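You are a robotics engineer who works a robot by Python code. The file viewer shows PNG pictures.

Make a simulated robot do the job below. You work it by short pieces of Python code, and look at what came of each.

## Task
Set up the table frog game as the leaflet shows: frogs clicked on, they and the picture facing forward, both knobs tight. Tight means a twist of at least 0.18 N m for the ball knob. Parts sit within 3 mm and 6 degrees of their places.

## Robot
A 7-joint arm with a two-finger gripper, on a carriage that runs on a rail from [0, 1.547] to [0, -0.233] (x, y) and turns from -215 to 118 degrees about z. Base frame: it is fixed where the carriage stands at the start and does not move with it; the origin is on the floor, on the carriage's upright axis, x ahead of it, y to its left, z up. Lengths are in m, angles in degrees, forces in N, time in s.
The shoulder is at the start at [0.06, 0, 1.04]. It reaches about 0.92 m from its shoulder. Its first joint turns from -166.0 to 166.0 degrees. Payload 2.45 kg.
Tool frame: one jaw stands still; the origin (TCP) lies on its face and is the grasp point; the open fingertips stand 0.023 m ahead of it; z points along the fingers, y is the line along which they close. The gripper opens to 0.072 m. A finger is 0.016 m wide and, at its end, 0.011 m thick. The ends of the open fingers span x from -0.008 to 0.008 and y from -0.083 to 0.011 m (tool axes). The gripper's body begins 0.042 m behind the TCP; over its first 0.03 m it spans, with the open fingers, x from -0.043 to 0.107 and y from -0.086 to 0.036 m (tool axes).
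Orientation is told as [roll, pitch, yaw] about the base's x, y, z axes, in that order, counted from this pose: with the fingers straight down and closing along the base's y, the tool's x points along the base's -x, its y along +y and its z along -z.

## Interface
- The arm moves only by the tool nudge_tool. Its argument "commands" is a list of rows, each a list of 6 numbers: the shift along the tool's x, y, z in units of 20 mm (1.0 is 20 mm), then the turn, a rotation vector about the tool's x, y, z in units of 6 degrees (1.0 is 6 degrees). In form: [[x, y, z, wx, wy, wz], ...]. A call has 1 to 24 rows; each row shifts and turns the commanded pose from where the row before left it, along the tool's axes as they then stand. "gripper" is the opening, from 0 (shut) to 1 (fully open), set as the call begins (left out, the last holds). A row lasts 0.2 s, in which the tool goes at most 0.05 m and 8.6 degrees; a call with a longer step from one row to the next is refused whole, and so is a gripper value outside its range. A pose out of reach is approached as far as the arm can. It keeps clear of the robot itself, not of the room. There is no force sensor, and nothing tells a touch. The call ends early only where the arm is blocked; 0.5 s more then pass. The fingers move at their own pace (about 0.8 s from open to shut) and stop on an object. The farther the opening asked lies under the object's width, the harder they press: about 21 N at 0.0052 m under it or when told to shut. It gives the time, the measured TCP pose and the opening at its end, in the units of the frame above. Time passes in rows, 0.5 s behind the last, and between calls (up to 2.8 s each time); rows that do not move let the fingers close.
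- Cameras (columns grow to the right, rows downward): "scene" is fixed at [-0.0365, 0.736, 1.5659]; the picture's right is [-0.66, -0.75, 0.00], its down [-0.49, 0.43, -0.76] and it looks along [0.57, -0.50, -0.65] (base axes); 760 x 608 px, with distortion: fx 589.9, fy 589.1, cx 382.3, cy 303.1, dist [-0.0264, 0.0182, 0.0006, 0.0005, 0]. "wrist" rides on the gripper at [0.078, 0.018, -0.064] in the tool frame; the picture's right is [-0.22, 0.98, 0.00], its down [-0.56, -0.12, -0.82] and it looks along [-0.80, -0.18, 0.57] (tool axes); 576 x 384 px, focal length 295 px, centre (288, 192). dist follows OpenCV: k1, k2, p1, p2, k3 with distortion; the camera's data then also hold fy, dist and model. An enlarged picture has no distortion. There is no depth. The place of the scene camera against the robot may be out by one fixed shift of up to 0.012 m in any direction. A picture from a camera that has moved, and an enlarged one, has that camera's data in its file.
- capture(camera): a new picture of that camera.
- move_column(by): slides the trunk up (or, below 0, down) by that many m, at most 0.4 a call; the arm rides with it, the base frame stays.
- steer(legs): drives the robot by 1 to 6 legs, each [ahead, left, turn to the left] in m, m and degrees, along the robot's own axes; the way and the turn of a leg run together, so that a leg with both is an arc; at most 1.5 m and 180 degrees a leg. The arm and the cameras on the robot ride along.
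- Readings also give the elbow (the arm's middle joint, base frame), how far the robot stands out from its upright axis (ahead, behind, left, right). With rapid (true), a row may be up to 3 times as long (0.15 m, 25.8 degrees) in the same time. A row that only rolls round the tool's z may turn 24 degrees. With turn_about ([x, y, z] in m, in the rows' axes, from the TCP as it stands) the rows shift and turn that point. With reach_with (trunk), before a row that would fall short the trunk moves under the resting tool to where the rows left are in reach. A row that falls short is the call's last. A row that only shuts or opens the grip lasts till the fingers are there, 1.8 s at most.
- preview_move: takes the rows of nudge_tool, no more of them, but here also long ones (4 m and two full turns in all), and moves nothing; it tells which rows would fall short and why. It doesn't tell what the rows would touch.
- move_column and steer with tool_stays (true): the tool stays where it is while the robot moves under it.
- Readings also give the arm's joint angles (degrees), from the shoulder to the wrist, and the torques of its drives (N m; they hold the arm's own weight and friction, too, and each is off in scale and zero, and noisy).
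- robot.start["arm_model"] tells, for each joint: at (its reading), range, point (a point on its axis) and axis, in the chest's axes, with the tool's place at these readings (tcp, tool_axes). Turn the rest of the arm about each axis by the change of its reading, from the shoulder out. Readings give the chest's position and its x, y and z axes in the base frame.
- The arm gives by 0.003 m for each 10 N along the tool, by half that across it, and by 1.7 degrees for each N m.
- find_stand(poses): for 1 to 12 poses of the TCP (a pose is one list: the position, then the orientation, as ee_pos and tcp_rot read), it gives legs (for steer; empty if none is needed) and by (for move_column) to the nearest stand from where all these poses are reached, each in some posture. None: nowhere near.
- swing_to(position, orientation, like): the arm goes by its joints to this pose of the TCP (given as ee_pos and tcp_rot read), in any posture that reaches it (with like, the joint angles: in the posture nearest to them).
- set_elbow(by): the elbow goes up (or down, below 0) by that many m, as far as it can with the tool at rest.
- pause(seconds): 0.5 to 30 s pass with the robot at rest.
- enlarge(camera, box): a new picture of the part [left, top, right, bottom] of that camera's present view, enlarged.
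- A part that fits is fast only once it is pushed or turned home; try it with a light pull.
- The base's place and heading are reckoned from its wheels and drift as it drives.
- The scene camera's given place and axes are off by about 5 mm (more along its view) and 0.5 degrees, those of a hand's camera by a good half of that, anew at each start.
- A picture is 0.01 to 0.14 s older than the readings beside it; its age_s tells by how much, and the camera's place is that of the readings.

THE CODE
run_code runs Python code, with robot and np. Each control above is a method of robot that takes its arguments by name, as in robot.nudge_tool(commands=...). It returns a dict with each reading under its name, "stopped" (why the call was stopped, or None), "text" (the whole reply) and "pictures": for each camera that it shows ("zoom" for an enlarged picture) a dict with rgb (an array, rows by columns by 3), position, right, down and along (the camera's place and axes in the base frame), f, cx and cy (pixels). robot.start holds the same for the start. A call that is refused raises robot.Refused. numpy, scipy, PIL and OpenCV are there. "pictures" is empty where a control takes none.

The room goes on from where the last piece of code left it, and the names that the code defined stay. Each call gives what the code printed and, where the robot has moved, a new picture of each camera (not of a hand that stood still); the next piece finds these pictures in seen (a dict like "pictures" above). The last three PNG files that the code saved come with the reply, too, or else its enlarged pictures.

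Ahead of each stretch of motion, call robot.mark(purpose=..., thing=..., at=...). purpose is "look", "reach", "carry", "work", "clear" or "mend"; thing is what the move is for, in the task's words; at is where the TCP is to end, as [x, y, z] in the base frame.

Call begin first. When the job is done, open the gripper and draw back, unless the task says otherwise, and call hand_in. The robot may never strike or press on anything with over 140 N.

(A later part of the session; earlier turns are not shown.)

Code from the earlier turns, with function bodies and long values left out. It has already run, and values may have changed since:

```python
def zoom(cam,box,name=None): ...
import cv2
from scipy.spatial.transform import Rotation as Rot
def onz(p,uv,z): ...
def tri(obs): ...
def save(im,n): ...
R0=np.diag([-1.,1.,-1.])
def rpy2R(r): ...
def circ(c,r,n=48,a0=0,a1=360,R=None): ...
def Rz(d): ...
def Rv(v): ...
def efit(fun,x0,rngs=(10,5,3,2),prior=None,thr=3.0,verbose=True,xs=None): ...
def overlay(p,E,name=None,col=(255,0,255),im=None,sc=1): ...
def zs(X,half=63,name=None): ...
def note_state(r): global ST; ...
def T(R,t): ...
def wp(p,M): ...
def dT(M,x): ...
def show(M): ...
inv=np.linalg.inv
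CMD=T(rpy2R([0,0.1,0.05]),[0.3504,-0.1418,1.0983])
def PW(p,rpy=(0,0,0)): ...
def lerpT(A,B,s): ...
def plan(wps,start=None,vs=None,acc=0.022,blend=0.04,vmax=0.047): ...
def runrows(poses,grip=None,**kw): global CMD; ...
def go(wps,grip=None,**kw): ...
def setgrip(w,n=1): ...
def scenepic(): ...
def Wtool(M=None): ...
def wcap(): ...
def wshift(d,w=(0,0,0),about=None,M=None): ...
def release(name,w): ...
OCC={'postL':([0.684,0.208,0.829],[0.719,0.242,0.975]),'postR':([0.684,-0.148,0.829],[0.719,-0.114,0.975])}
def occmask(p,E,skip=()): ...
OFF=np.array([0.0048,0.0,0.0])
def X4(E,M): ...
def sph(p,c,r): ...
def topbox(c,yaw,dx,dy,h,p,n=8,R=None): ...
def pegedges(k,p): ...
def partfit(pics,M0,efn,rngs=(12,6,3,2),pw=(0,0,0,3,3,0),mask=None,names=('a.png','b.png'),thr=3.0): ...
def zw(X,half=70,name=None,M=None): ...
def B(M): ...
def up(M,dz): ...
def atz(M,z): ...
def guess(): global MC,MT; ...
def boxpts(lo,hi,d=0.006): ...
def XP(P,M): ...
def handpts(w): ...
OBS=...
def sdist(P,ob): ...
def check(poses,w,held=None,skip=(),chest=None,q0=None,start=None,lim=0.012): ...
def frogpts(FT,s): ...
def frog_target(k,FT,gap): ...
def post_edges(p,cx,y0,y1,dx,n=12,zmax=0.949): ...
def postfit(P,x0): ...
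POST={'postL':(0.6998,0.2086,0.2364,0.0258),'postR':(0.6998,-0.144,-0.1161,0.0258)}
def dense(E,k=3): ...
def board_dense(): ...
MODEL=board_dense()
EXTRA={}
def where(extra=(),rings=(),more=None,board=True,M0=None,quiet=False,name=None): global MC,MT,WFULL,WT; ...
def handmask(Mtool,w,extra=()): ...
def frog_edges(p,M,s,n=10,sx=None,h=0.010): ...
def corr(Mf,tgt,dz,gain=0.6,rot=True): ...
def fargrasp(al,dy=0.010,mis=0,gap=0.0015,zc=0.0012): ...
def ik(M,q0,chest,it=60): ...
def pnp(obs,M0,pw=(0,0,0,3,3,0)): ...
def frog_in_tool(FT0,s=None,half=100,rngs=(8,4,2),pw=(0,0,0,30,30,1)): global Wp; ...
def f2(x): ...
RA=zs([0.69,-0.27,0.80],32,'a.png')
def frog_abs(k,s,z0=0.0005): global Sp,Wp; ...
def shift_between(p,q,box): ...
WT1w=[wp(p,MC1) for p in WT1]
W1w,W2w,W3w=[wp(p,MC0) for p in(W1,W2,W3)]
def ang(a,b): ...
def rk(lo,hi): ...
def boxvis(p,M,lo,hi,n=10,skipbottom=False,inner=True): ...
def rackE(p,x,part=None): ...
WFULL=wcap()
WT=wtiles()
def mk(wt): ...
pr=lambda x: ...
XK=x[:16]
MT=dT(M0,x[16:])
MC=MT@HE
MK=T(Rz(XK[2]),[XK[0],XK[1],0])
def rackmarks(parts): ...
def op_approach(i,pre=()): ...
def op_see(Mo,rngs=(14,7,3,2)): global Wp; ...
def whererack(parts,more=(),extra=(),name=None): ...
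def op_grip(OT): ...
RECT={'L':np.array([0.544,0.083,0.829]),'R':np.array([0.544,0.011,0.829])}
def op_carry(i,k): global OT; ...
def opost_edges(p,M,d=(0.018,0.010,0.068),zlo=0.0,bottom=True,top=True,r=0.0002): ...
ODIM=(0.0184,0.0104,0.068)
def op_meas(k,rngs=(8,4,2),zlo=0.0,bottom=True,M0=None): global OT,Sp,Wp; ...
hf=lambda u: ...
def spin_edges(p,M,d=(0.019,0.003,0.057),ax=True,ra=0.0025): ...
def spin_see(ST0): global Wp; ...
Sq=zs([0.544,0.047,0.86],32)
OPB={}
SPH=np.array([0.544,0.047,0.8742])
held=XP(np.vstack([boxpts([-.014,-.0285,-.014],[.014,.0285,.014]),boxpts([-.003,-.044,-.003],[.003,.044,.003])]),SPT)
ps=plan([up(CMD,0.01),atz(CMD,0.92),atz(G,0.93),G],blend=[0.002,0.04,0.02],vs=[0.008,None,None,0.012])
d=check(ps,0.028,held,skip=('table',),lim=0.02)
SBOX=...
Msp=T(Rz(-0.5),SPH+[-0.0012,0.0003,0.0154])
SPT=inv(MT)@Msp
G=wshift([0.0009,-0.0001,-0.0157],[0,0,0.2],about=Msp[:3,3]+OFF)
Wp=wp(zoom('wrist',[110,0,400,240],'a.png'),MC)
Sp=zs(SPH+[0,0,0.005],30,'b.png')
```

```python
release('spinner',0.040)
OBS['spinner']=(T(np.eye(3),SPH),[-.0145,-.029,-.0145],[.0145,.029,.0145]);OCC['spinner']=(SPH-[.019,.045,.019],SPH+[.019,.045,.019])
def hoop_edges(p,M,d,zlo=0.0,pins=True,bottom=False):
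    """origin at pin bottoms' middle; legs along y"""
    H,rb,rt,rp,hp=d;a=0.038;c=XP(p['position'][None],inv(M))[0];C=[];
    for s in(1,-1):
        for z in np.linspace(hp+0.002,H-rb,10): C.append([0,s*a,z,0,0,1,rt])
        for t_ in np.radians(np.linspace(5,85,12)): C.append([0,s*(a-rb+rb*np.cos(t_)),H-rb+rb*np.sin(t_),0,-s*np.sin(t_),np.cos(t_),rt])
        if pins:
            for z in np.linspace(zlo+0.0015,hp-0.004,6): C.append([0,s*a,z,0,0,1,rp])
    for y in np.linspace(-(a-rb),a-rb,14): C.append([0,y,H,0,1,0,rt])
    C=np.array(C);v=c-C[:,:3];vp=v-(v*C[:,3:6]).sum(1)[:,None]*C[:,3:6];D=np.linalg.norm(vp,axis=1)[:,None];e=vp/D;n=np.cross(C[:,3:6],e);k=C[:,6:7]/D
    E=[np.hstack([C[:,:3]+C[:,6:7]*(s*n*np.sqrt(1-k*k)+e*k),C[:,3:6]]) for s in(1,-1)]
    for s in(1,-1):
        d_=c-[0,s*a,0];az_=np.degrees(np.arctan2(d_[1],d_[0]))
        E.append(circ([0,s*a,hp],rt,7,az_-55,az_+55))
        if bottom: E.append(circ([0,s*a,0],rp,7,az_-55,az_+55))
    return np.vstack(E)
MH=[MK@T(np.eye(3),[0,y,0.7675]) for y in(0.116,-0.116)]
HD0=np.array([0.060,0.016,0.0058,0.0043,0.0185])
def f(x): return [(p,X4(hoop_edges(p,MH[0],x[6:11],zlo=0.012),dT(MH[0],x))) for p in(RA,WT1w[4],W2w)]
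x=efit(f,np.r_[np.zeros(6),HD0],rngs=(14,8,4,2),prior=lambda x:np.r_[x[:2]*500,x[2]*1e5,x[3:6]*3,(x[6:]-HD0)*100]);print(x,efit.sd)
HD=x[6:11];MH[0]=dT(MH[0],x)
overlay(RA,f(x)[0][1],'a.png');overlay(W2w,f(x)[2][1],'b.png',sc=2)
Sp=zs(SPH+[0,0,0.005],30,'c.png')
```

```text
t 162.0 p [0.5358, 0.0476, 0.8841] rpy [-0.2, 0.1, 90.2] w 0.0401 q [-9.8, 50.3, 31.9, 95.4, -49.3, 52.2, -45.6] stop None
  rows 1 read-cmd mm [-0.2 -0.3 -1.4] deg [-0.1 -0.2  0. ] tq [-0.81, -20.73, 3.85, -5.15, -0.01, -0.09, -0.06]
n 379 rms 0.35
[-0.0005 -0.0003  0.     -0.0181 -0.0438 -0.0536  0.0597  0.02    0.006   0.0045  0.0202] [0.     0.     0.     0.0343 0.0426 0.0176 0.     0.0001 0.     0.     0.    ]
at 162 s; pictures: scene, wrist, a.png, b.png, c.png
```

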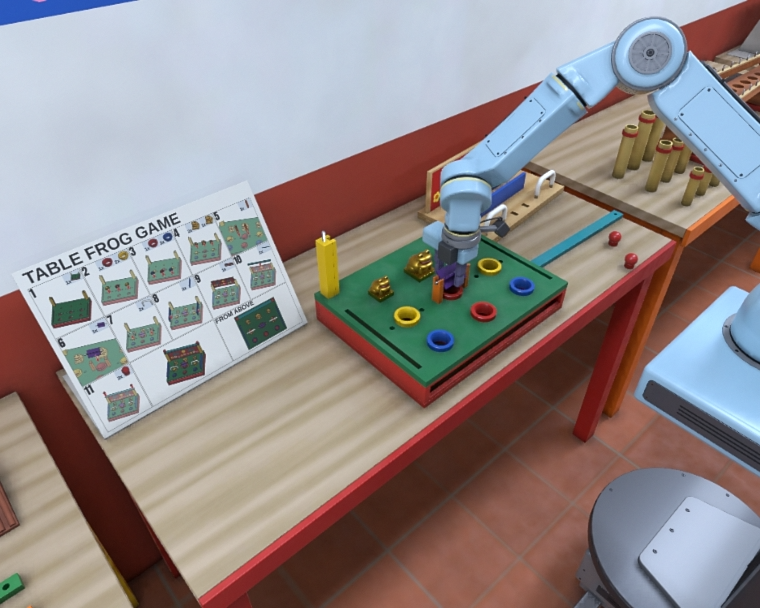

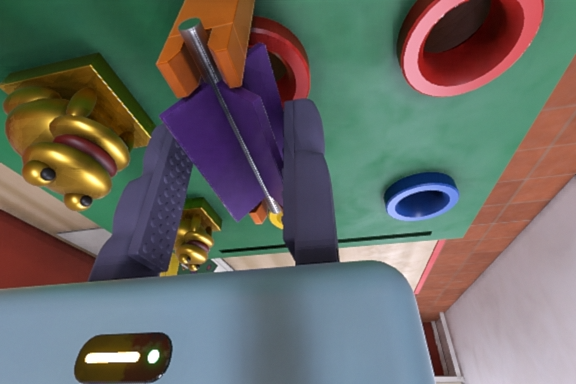

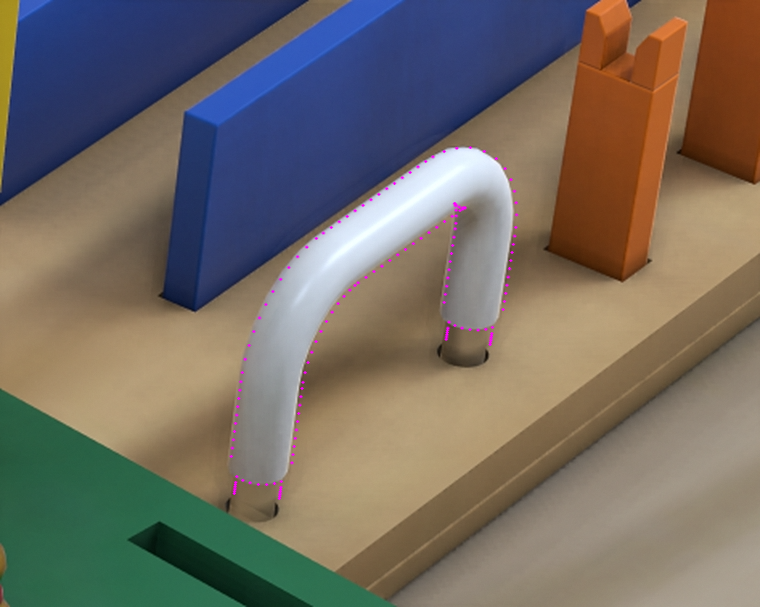

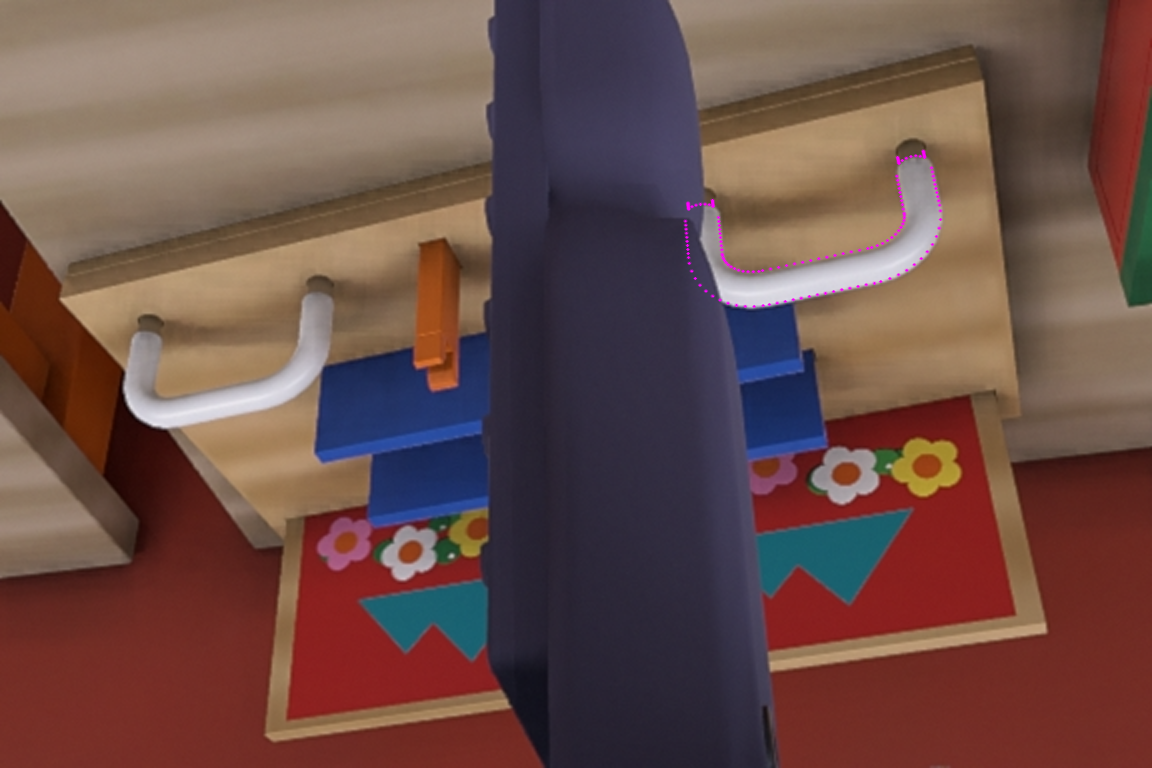

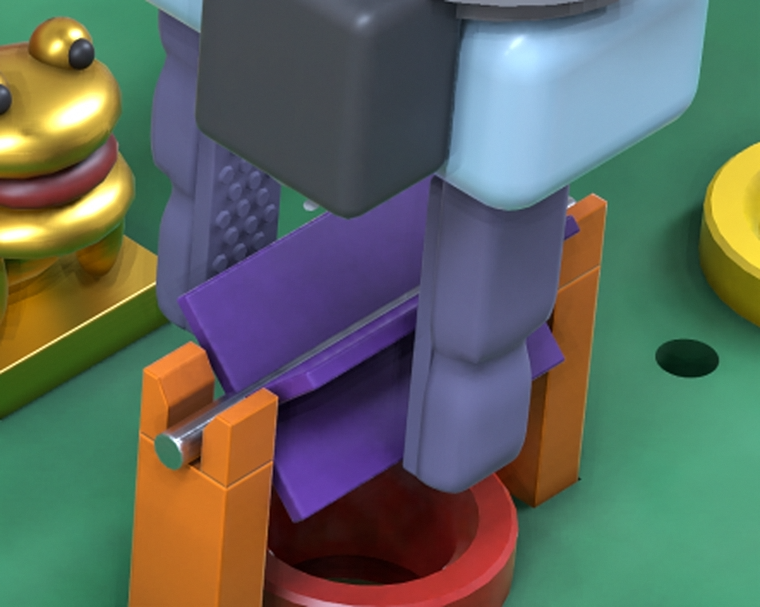

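```python
import inspect
print(OBS.keys())
print(MODEL.keys())
print(HD, XK)
for M in MH: show(M) if True else None
```

```text
dict_keys(['table', 'board', 'postL', 'postR', 'studL', 'studR', 'wall', 'leaflet', 'ringmC', 'ringmL', 'ringmR', 'ringfC', 'ringfL', 'ringfR', 'frogL', 'frogR', 'frogC', 'rack', 'hoop1', 'hoop2', 'blue1', 'blue2', 'pic', 'bar', 'knob1', 'knob2', 'oR', 'oL', 'spinner'])
dict_keys(['hiL', 'hoL', 'sL', 'eL', 'hiR', 'hoR', 'sR', 'eR', 'eF', 'eB'])
[0.0597 0.02   0.006  0.0045 0.0202] [ 0.6949 -0.3728  6.3463  0.7772 -0.0249  0.187   0.1812  0.0539  0.1088  0.8226  0.1628  0.8922  0.0014  0.0013  0.0033  0.338 ]
at 162 s; pictures: none, as the robot has not moved
```

```python
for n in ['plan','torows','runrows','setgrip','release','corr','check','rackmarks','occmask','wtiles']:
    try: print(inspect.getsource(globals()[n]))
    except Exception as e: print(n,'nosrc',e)
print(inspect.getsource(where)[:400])
print(OBS['hoop1'],OBS['hoop2'],OBS['spinner'],OBS['oR'])
print(OCC, EXTRA.keys(), POST)
print(show(MH[0]),show(MH[1]),show(CMD))
```

```text
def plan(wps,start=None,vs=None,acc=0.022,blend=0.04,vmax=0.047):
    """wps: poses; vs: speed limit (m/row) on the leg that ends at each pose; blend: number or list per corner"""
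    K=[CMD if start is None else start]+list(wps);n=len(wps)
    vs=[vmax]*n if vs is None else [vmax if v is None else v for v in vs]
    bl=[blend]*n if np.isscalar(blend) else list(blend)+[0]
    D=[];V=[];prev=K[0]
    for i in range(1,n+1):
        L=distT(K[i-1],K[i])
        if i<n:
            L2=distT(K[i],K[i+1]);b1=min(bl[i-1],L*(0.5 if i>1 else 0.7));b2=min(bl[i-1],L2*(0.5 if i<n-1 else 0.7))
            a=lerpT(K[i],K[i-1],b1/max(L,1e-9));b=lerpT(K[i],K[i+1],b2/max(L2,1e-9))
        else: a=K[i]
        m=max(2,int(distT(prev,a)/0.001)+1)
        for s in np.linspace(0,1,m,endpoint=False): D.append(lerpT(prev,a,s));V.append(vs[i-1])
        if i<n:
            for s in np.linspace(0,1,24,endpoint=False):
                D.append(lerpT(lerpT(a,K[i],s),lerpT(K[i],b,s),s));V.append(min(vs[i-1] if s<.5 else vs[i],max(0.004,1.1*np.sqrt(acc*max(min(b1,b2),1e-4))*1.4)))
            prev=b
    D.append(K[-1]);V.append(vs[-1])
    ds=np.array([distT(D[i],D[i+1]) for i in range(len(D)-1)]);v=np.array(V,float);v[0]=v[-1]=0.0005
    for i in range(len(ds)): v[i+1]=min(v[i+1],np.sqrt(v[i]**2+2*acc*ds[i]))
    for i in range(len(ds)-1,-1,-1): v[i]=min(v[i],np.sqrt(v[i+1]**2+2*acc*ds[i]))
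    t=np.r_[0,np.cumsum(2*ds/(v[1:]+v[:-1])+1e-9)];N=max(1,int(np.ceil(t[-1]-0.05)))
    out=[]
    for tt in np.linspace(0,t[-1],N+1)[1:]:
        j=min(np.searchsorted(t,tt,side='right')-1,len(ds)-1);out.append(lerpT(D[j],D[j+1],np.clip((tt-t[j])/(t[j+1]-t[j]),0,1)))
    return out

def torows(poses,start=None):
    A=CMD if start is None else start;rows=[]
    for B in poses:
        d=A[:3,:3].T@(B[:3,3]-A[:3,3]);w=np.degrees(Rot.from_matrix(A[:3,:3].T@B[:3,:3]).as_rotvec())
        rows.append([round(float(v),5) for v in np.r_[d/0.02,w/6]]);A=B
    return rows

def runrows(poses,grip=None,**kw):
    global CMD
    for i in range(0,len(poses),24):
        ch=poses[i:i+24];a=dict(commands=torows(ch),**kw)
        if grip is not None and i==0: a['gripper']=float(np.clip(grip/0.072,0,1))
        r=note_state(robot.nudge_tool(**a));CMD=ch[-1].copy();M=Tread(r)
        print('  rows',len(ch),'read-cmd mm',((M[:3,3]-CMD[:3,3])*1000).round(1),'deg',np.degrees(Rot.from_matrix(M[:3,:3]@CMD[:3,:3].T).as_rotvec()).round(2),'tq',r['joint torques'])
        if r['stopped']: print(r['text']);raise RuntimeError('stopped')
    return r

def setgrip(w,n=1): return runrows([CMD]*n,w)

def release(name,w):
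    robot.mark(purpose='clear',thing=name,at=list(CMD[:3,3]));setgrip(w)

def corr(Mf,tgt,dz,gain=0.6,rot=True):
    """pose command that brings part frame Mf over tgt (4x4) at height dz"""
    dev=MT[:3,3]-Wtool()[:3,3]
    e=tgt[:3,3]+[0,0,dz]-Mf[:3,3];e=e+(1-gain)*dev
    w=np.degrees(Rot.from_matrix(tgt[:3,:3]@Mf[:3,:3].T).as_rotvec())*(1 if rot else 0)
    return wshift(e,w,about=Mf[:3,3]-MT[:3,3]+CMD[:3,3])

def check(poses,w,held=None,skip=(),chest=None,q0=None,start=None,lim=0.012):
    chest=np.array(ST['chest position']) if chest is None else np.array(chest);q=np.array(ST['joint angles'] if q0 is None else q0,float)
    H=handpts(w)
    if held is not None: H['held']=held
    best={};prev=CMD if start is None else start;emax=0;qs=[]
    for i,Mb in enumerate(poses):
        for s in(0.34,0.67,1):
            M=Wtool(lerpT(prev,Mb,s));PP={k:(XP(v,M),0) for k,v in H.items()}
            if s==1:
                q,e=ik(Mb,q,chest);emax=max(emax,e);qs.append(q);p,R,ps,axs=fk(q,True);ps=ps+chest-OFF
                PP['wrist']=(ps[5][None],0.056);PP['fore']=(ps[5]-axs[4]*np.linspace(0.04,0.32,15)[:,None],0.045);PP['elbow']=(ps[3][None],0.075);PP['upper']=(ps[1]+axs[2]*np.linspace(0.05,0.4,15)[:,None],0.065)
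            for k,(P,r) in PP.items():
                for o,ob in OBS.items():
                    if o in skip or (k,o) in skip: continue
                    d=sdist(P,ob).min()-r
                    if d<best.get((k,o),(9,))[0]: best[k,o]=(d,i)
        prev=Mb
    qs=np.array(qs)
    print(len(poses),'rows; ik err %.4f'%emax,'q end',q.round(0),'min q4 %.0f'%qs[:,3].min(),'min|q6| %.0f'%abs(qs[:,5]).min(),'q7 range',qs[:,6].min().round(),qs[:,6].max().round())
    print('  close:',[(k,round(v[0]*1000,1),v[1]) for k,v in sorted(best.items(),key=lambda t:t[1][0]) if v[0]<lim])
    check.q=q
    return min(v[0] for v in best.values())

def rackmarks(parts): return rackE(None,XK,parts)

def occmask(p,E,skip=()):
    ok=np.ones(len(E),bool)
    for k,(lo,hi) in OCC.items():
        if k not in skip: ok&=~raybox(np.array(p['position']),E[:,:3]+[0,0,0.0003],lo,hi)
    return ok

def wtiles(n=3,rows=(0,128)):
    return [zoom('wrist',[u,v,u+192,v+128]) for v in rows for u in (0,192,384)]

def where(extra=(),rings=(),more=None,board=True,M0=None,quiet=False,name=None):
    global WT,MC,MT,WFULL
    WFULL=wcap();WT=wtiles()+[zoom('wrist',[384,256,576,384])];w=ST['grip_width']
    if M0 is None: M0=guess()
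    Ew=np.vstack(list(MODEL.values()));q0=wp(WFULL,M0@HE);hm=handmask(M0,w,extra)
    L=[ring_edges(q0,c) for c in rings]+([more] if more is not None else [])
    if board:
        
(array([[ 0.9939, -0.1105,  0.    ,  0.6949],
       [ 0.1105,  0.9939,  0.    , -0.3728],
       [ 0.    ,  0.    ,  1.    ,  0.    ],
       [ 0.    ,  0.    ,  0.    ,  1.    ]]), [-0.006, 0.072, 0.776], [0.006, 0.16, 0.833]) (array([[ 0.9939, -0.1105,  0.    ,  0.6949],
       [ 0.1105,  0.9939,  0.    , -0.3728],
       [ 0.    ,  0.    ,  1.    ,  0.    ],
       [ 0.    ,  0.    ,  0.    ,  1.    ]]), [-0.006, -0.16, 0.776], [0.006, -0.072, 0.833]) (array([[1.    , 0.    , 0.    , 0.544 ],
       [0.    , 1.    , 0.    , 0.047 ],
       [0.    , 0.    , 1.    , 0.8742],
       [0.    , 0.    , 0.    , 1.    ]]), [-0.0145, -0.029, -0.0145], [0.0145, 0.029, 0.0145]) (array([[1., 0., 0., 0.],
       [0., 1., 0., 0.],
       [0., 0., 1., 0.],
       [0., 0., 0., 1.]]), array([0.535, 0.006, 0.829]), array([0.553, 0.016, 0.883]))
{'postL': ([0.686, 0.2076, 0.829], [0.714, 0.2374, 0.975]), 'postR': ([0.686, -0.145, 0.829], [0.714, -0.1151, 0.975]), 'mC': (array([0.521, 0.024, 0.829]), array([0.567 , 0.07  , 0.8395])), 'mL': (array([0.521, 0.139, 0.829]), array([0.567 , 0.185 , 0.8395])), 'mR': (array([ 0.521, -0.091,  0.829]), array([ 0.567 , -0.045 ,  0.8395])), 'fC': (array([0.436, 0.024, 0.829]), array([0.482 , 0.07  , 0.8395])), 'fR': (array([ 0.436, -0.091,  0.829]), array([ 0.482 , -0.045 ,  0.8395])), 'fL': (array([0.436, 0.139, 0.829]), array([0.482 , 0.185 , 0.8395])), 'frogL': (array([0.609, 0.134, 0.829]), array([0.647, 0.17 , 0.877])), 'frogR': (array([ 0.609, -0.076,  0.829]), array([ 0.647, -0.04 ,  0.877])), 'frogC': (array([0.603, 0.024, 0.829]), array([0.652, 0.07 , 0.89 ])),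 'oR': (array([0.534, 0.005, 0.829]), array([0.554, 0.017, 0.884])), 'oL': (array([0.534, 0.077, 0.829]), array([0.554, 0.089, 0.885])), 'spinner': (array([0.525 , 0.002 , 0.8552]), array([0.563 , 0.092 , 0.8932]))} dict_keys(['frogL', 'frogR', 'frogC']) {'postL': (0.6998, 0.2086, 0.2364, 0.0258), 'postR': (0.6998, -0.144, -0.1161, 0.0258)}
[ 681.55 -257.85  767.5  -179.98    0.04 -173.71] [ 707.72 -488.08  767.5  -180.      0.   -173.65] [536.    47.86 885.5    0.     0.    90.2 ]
at 162 s; pictures: none, as the robot has not moved
```

```python
p=scenepic();save(cv2.resize(p['rgb'],None,fx=1.5,fy=1.5,interpolation=cv2.INTER_CUBIC),'a.png')
z=zs([0.69,-0.37,0.8],70,'b.png')
save(wcap()['rgb'],'c.png')
```

```text
at 162 s; pictures: a.png, b.png, c.png
```

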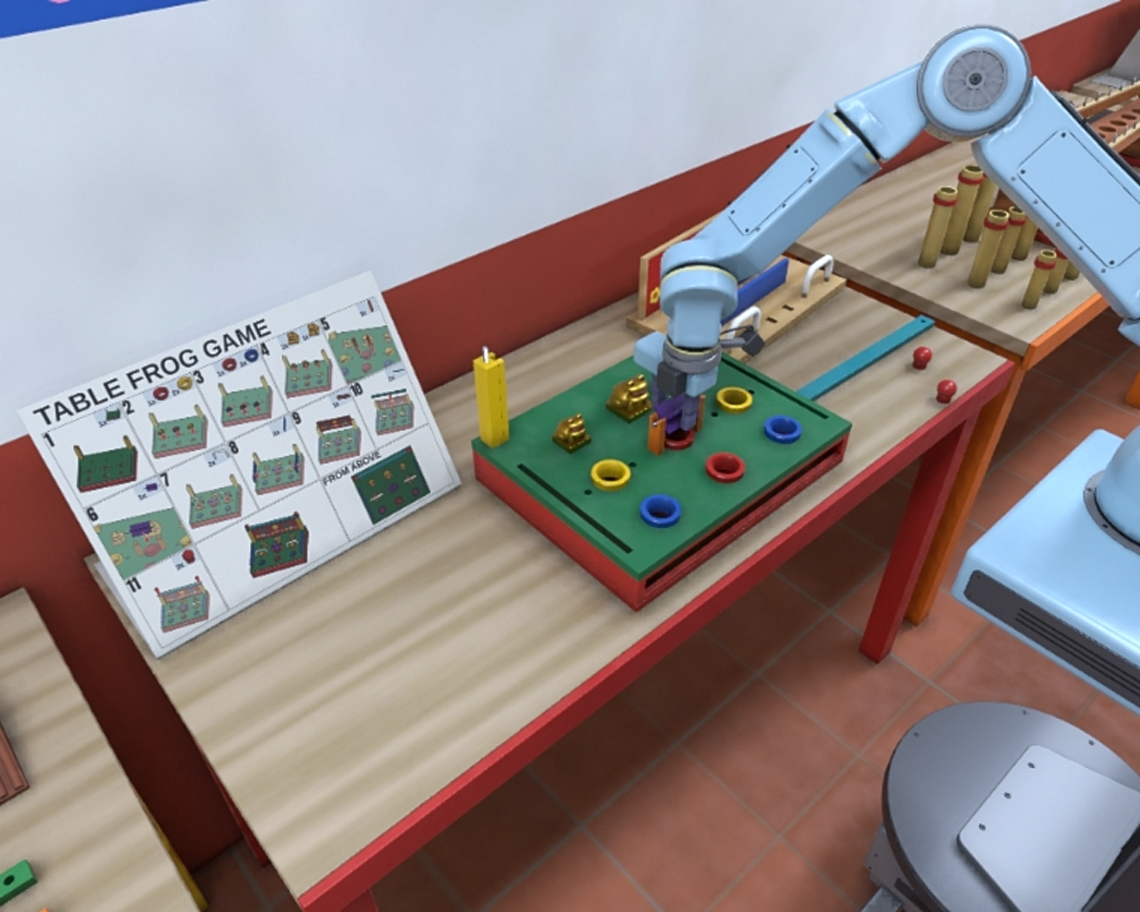

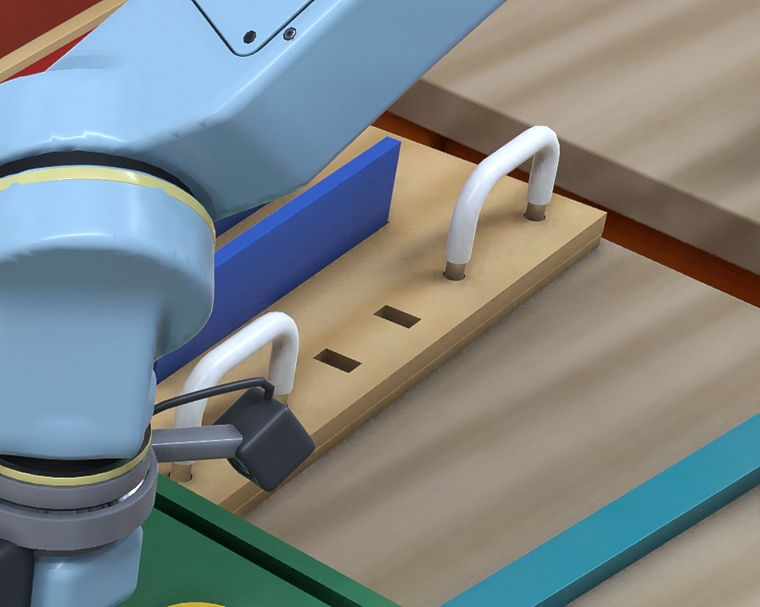

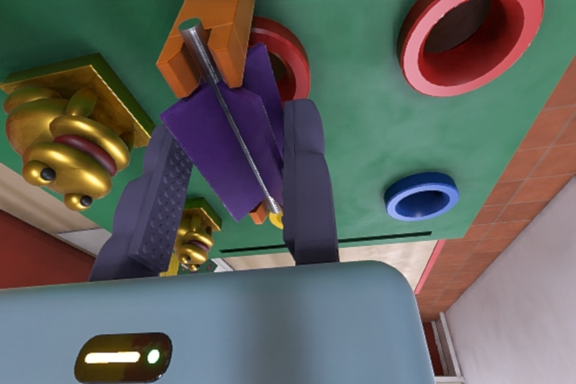

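```python
def hoopgrip(Mh,gap=0.0003,dz=0.0):
    yaw=np.degrees(np.arctan2(Mh[1,0],Mh[0,0]))
    R=rpy2R([0,0,yaw+90]);c=XP(np.array([[0,0,HD[0]]]),Mh)[0]
    p=c+R[:,1]*(HD[2]+gap)+[0,0,0.013+dz]
    return PW(p,R)
G=hoopgrip(MH[0],0.0035,0.004);print(show(G))
A=wshift([-0.005,0,0.004]);A2=wshift([-0.005,0,0.065])
mid=T(lerpT(A2,G,0.6)[:3,:3],[0.60,-0.22,0.955])
P=plan([A,A2,mid,atz(G,0.90),G],vs=[0.006,0.03,None,None,0.025],blend=[0.003,0.025,0.05,0.03])
check(P,0.04,skip=())
for M in P: print(show(M))
```

```text
[ 676.87 -258.87  844.19    0.      0.     96.29]
15 rows; ik err 0.0000 q end [   8.   58.   10.   78.  -26.   53. -105.] min q4 78 min|q6| 48 q7 range -106.0 -55.0
  close: [(('fix', 'spinner'), np.float64(-0.4), 0), (('fix', 'hoop1'), np.float64(4.1), 13), (('mov', 'spinner'), np.float64(7.7), 1), (('mov', 'blue1'), np.float64(10.5), 14)]
[532.22  47.86 888.76   0.     0.    90.2 ]
[531.    47.86 901.06   0.     0.    90.2 ]
[531.03  47.74 928.64   0.     0.    90.2 ]
[535.45  30.59 950.18   0.     0.    90.44]
[545.55  -8.65 951.45   0.     0.    90.97]
[556.74 -52.06 952.18   0.     0.    91.56]
[567.92 -95.46 952.91   0.     0.    92.16]
[ 579.1  -138.87  953.64    0.      0.     92.75]
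[ 590.68 -182.16  954.01    0.      0.     93.35]
[ 612.19 -219.79  944.8     0.      0.     94.2 ]
[ 644.09 -242.3   923.45    0.      0.     95.25]
[ 668.93 -254.86  900.69    0.      0.     96.04]
[ 676.4  -258.63  878.22    0.      0.     96.28]
[ 676.87 -258.87  854.68    0.      0.     96.29]
[ 676.87 -258.87  844.19    0.      0.     96.29]
at 162 s; pictures: none, as the robot has not moved
```

```python
robot.mark(purpose='reach',thing='white hoop',at=list(G[:3,3]))
runrows(P)
whererack(['holes','blue1','rack'],name='c.png')
sp=zs([0.544,0.047,0.872],30,'a.png')
sh=zs(MH[0][:3,3]+[0,0,0.035],36,'b.png')
```

```text
t 165.4 p [0.6769, -0.2587, 0.8455] rpy [-0.2, 0.3, 96.4] w 0.0401 q [19.7, 61.0, 31.3, 78.4, -52.2, 59.1, -90.3] stop None
  rows 15 read-cmd mm [0.  0.2 1.3] deg [-0.28 -0.23  0.11] tq [-0.95, -22.57, 4.28, -5.69, 0.08, -0.24, -0.06]
n 24 rms 0.32
tool W [ 671.51 -259.09  843.92   -0.12    0.28   96.33] true-cmd [-0.56 -0.22 -0.28] [-0.27 -0.15  0.04] sd [0.09 0.46 0.12 0.14 0.06 0.05]
at 165 s; pictures: scene, wrist, c.png, a.png, b.png
```

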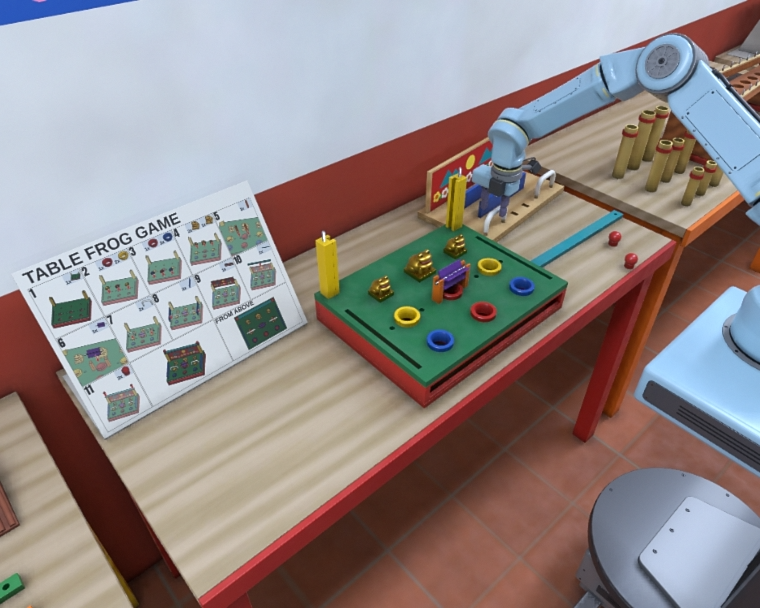

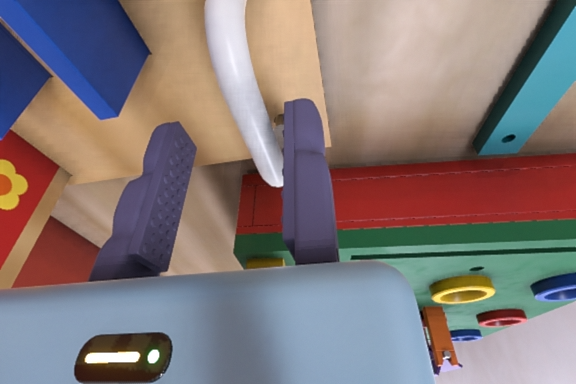

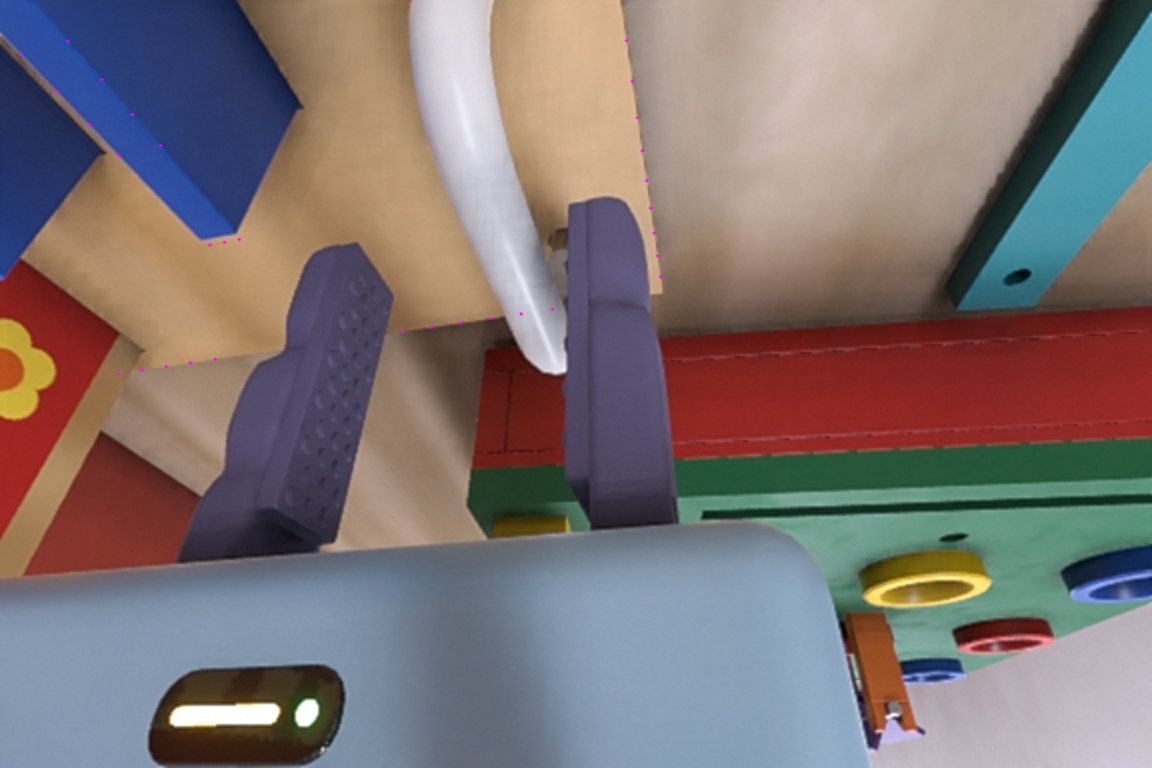

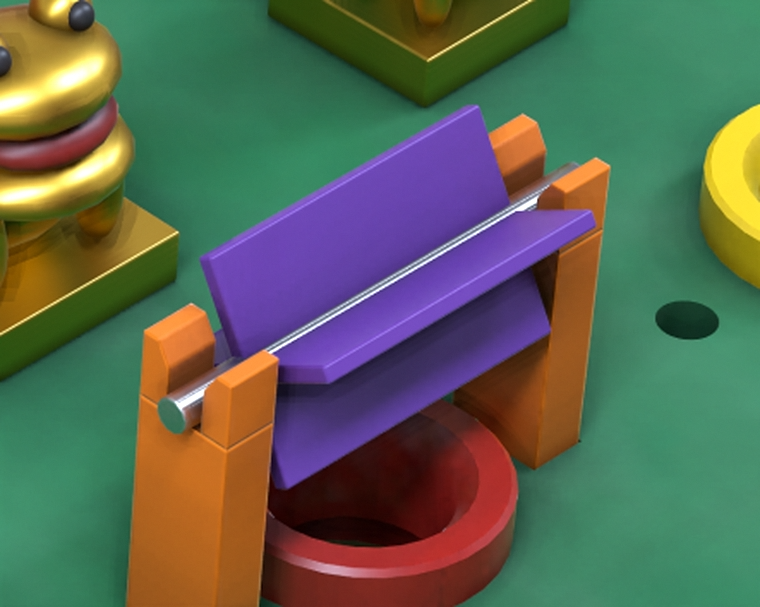

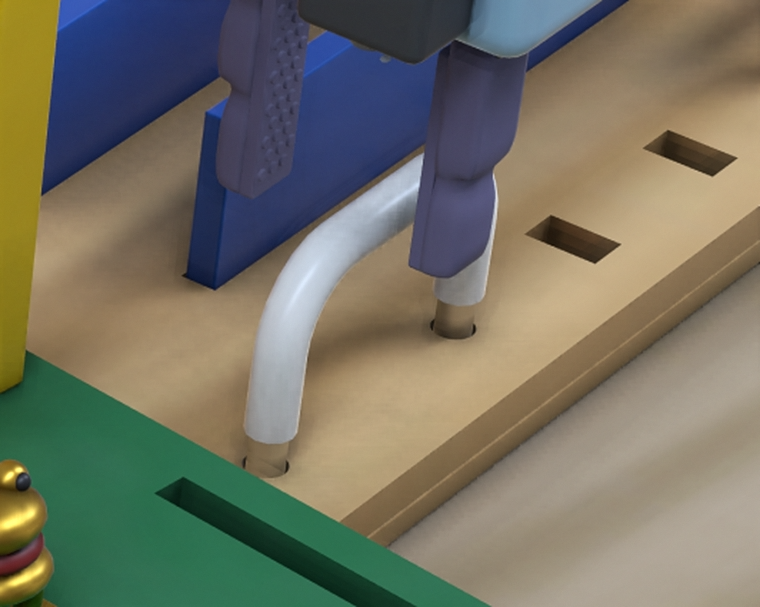

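```python
hm=handmask(MT,ST['grip_width'])
pics=[sh,wp(WFULL,MC),wp(WT[1],MC),wp(WT[4],MC)]
def hmask(hm):
    return lambda p,uv,E: hm(p,uv,E)&occmask(p,E)
Mh=partfit(pics,MH[0],lambda p,M:hoop_edges(p,M,HD,zlo=0.0105),rngs=(8,4,3,2),pw=(100,100,1000,3,1,1),mask=hmask(hm),names=('a.png','b.png','c.png',None))
```

```text
n 241 rms 0.52
part [ 681.99 -258.46  766.85] [-0.02  0.3   6.37] moved [ 0.44 -0.61 -0.65 -0.04  0.34  0.08] sd [0.04 0.05 0.04 0.06 0.05 0.03]
at 165 s; pictures: a.png, b.png, c.png
```

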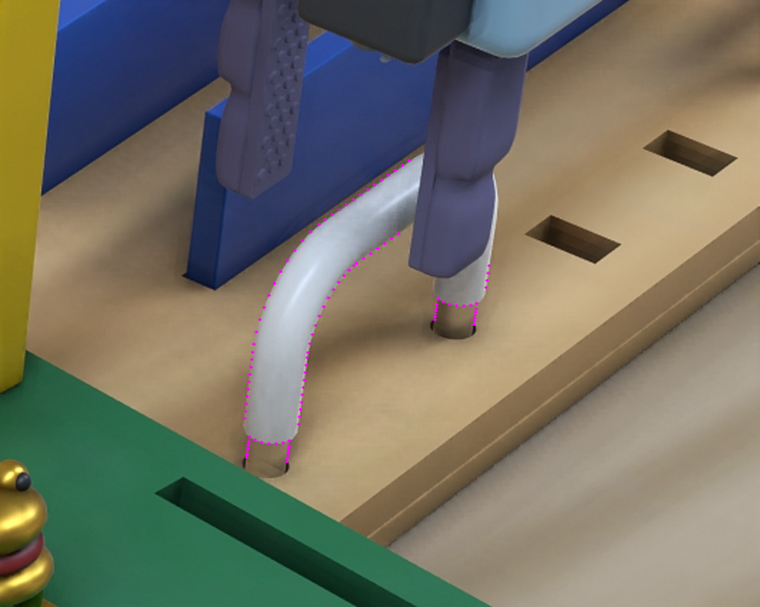

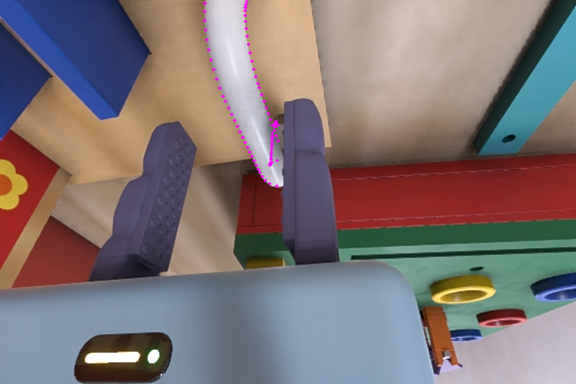

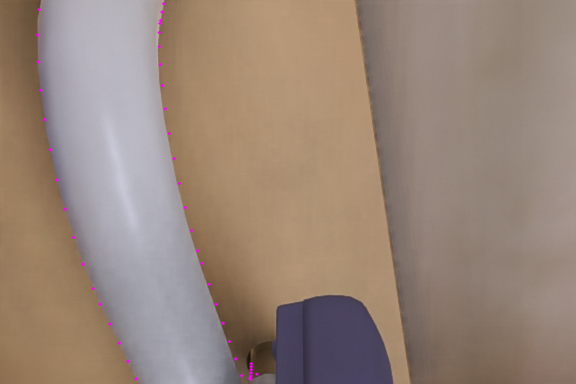

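```python
G=hoopgrip(Mh,0.0003,0.001)@T(np.eye(3),[-0.007,0,0])
dev=MT[:3,3]-Wtool()[:3,3];G[:3,3]-=0.5*dev
print(show(G))
robot.mark(purpose='reach',thing='white hoop',at=list(G[:3,3]))
go([G],vs=[0.008])
setgrip(0.0)
HB=[([-0.035,-0.0125,0.005],[0.052,0.0,0.075])]
w0=wcap();save(cv2.resize(w0['rgb'],None,fx=2,fy=2,interpolation=cv2.INTER_CUBIC),'c.png')
sh=zs(MH[0][:3,3]+[0,0,0.035],36,'b.png')
```

```text
[ 680.34 -252.03  840.68    0.      0.     96.37]
t 166.2 p [0.6802, -0.2508, 0.8414] rpy [-0.2, 0.3, 96.3] w 0.0401 q [18.8, 61.6, 31.2, 77.5, -52.3, 59.2, -89.9] stop None
  rows 2 read-cmd mm [-0.1  1.2  0.7] deg [-0.28 -0.23 -0.07] tq [-0.8, -22.72, 4.24, -5.62, 0.08, -0.22, -0.07]
t 167.0 p [0.6803, -0.2509, 0.8414] rpy [-0.2, 0.3, 96.3] w 0.0107 q [18.8, 61.6, 31.2, 77.5, -52.3, 59.2, -89.9] stop None
  rows 1 read-cmd mm [-0.   1.1  0.7] deg [-0.28 -0.23 -0.07] tq [-0.74, -23.08, 4.29, -5.39, 0.07, -0.12, -0.1]
at 167 s; pictures: scene, wrist, c.png, b.png
```

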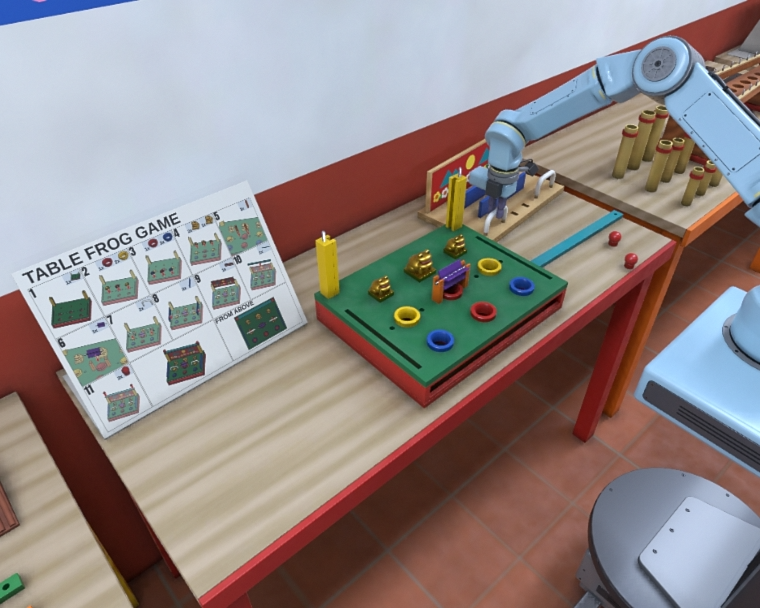

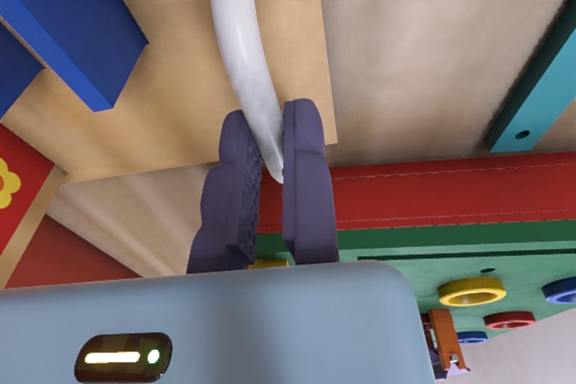

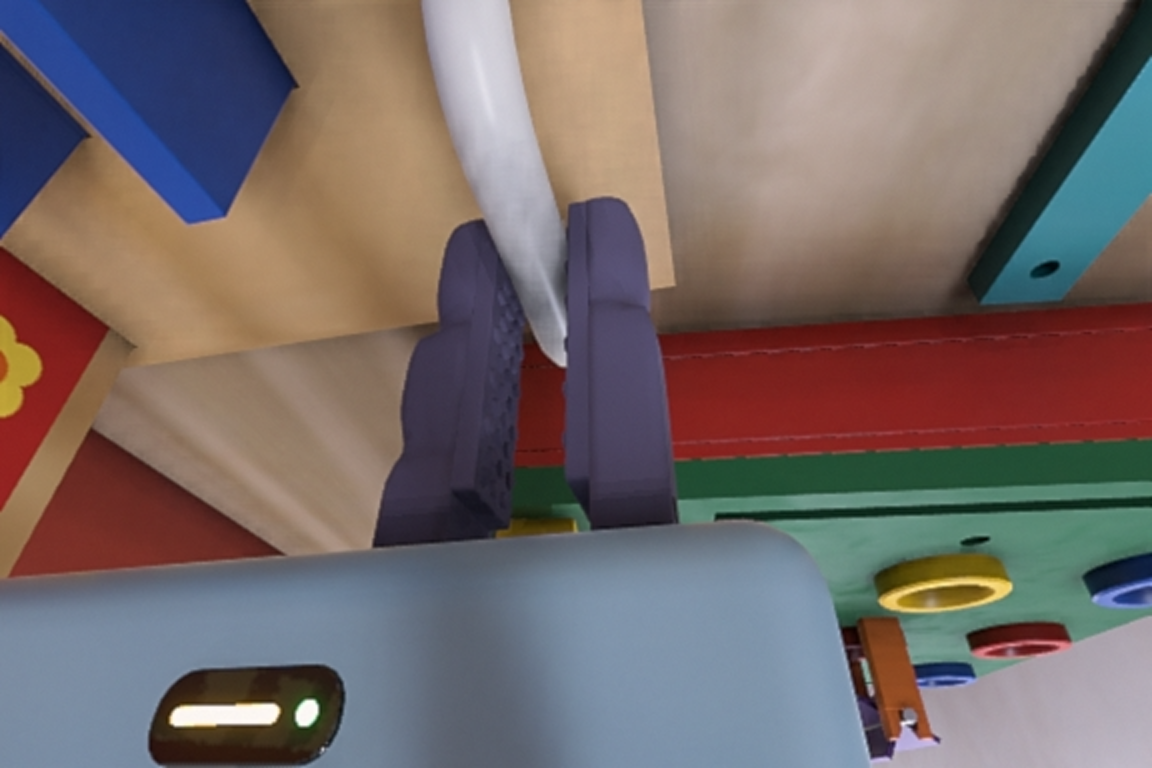

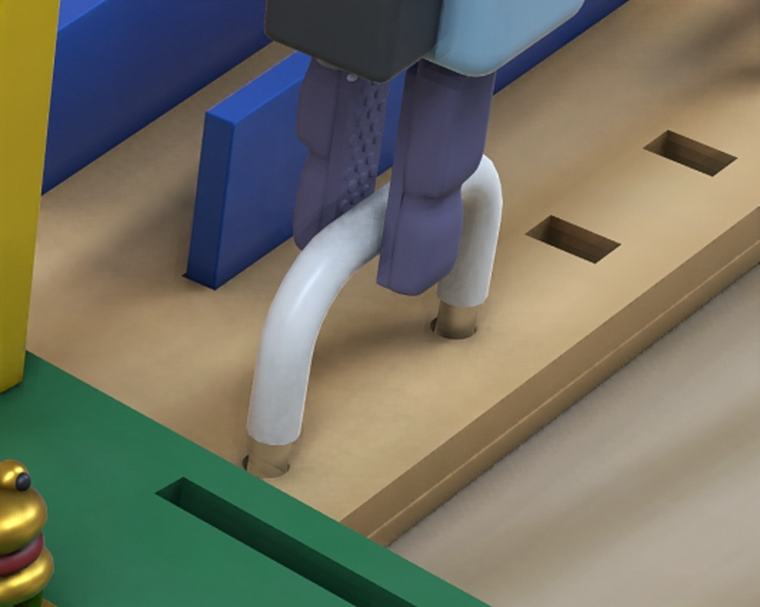

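```python
whererack(['holes','blue1','rack'],extra=HB)
hm=handmask(MT,ST['grip_width'])
pics=[sh,wp(WFULL,MC),wp(WT[1],MC),wp(WT[4],MC)]
Mh2=partfit(pics,Mh,lambda p,M:hoop_edges(p,M,HD,zlo=0.0105),rngs=(10,6,3,2),pw=(100,100,1000,1,1,1),mask=hmask(hm),names=('a.png',None,'c.png',None))
HH=inv(MT)@Mh2;print('in hand',(HH[:3,3]*1000).round(2),XP(np.array([[0,0,HD[0]]]),HH)*1000)
```

```text
n 24 rms 0.30
tool W [ 674.79 -252.28  840.22   -0.15    0.32   96.28] true-cmd [-0.74 -0.25 -0.46] [-0.31 -0.18 -0.09] sd [0.08 0.46 0.13 0.14 0.07 0.04]
n 200 rms 0.46
part [ 681.46 -258.26  766.3 ] [ 0.69 -0.48  6.4 ] moved [-0.53  0.2  -0.55  0.79 -0.69  0.03] sd [0.05 0.07 0.06 0.11 0.07 0.02]
in hand [ 6.25 -5.78 73.97] [[ 7.3083 -5.4358 14.2876]]
at 167 s; pictures: a.png, c.png
```

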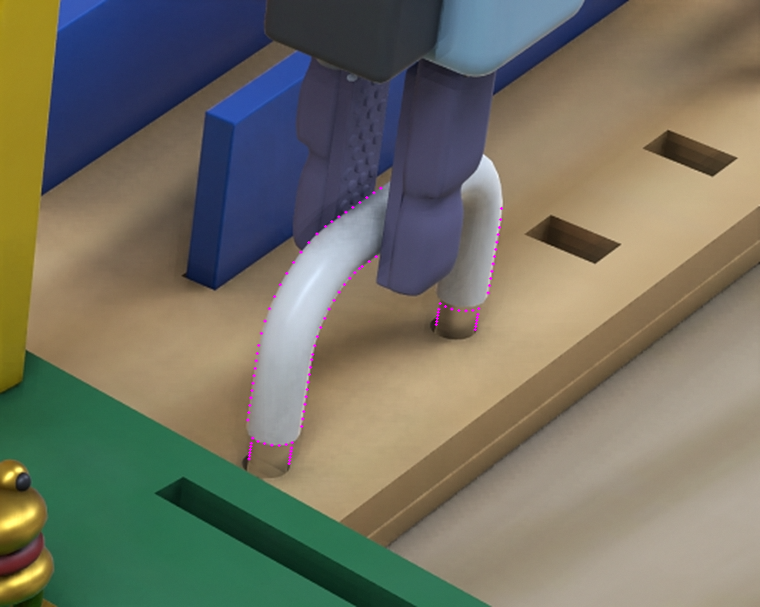

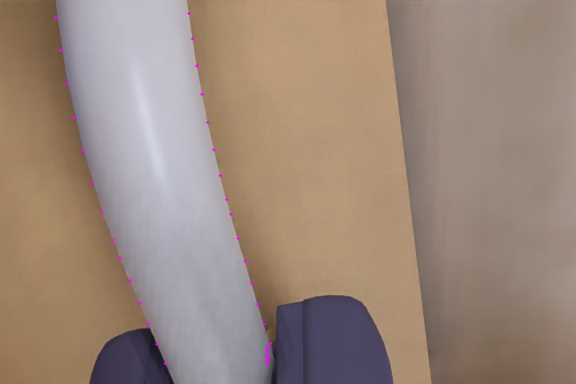

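```python
M0=T(Rz(6.37),[0.6817,-0.2582,0.7672])
Mh2=partfit(pics,M0,lambda p,M:hoop_edges(p,M,HD,zlo=0.0105),rngs=(8,5,3,2),pw=(100,100,3000,30,1,1),mask=hmask(hm),names=('a.png',None,'c.png',None))
HH=inv(MT)@Mh2;print('in hand',(HH[:3,3]*1000).round(2),XP(np.array([[0,0,HD[0]]]),HH)*1000, np.degrees(Rot.from_matrix(HH[:3,:3]).as_rotvec()))
def hooppts(): 
    return np.array([[x,s*0.038+y,z] for s in(1,-1) for x in(-.005,.005) for y in(-.005,.005) for z in(0,0.02,0.04)])
TL=T(np.eye(3),[0.544,0.162,0.829])
Gt=B(up(TL,0.003)@inv(HH));print(show(Gt))
l1=up(CMD,0.016);l2=atz(CMD,0.90)
P=plan([l1,l2,T(lerpT(CMD,Gt,0.4)[:3,:3],[0.585,-0.21,0.965]),T(Gt[:3,:3],[0.50,-0.03,0.975]),T(Gt[:3,:3],[0.53,0.14,0.975]),atz(Gt,0.94),Gt],vs=[0.01,0.03,None,None,None,None,0.02],blend=[0.004,0.03,0.06,0.06,0.04,0.02])
check(P,0.011,held=XP(hooppts(),HH),skip=('hoop1',),lim=0.02)
P=plan([l1,atz(CMD,0.93),T(lerpT(CMD,Gt,0.4)[:3,:3],[0.60,-0.17,0.985]),T(Gt[:3,:3],[0.545,0.155,0.99]),Gt],vs=[0.01,0.035,None,None,0.03],blend=[0.004,0.04,0.08,0.04])
check(P,0.011,held=XP(hooppts(),HH),skip=('hoop1',),lim=0.02)
```

```text
n 200 rms 0.48
part [ 681.63 -258.63  766.78] [-0.08 -0.76  6.45] moved [-0.07 -0.43 -0.42  0.   -0.76  0.08] sd [0.04 0.04 0.04 0.02 0.04 0.02]
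in hand [ 6.64 -5.91 73.5 ] [[ 6.8985 -5.2809 13.8065]] [-126.6767  127.029     0.4044]
[543.69 168.97 905.53   0.61   0.24  89.84]
18 rows; ik err 0.0000 q end [-34.  54.  10.  74. -26.  63. -61.] min q4 74 min|q6| 50 q7 range -103.0 -61.0
  close: [(('held', 'rack'), np.float64(-7.5), 0), (('held', 'board'), np.float64(3.0), 17), (('held', 'oL'), np.float64(8.1), 14), (('held', 'ringmL'), np.float64(9.0), 17), (('held', 'spinner'), np.float64(9.4), 14), (('held', 'table'), np.float64(9.6), 0)]
18 rows; ik err 0.0000 q end [-34.  54.  10.  74. -26.  63. -61.] min q4 74 min|q6| 55 q7 range -105.0 -61.0
  close: [(('held', 'rack'), np.float64(-7.7), 0), (('held', 'board'), np.float64(3.0), 17), (('held', 'ringmL'), np.float64(7.9), 17), (('held', 'table'), np.float64(9.5), 0)]
at 167 s; pictures: a.png, c.png
```

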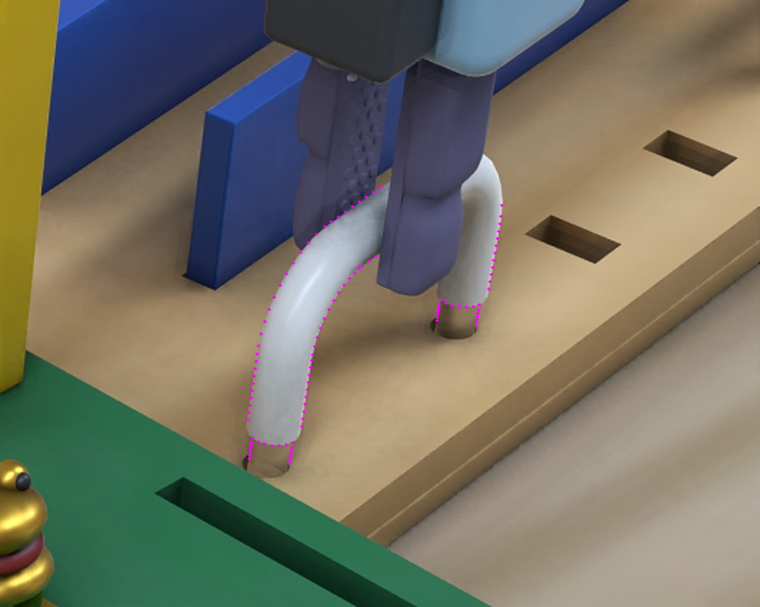

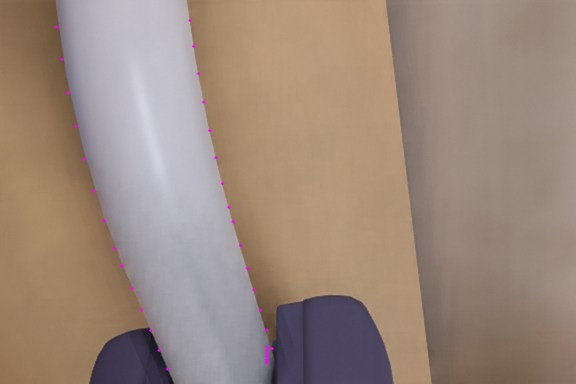

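```python
robot.mark(purpose='carry',thing='white hoop',at=list(Gt[:3,3]-[0,0,0.017]))
runrows(P)
OBS.pop('hoop1')
def hoopboxes(HH):
    c=HH[:3,3]
    return [([c[0]-0.046,-0.013,c[2]-0.067],[c[0]+0.046,0.001,c[2]-0.04]),([c[0]-0.045,-0.013,c[2]-0.05],[c[0]-0.031,0.001,c[2]]),([c[0]+0.031,-0.013,c[2]-0.05],[c[0]+0.045,0.001,c[2]])]
where(extra=hoopboxes(HH),name='c.png')
sh=zs(TL[:3,3]+[0,0,0.03],38,'b.png')
```

```text
t 171.1 p [0.5439, 0.1692, 0.9051] rpy [0.6, 0.5, 90.0] w 0.0107 q [-22.7, 57.3, 32.3, 74.0, -50.7, 68.5, -48.7] stop None
  rows 18 read-cmd mm [ 0.2  0.2 -0.4] deg [-0.26 -0.01  0.16] tq [-0.48, -23.43, 4.13, -6.07, 0.08, -0.12, -0.05]
n 234 rms 0.31
tool W [538.52 169.21 903.56   0.6    0.54  90.12] true-cmd [-0.36  0.24 -1.96] [-0.29 -0.01  0.28] sd [0.02 0.02 0.01 0.01 0.01 0.01]
at 171 s; pictures: scene, wrist, c.png, b.png
```

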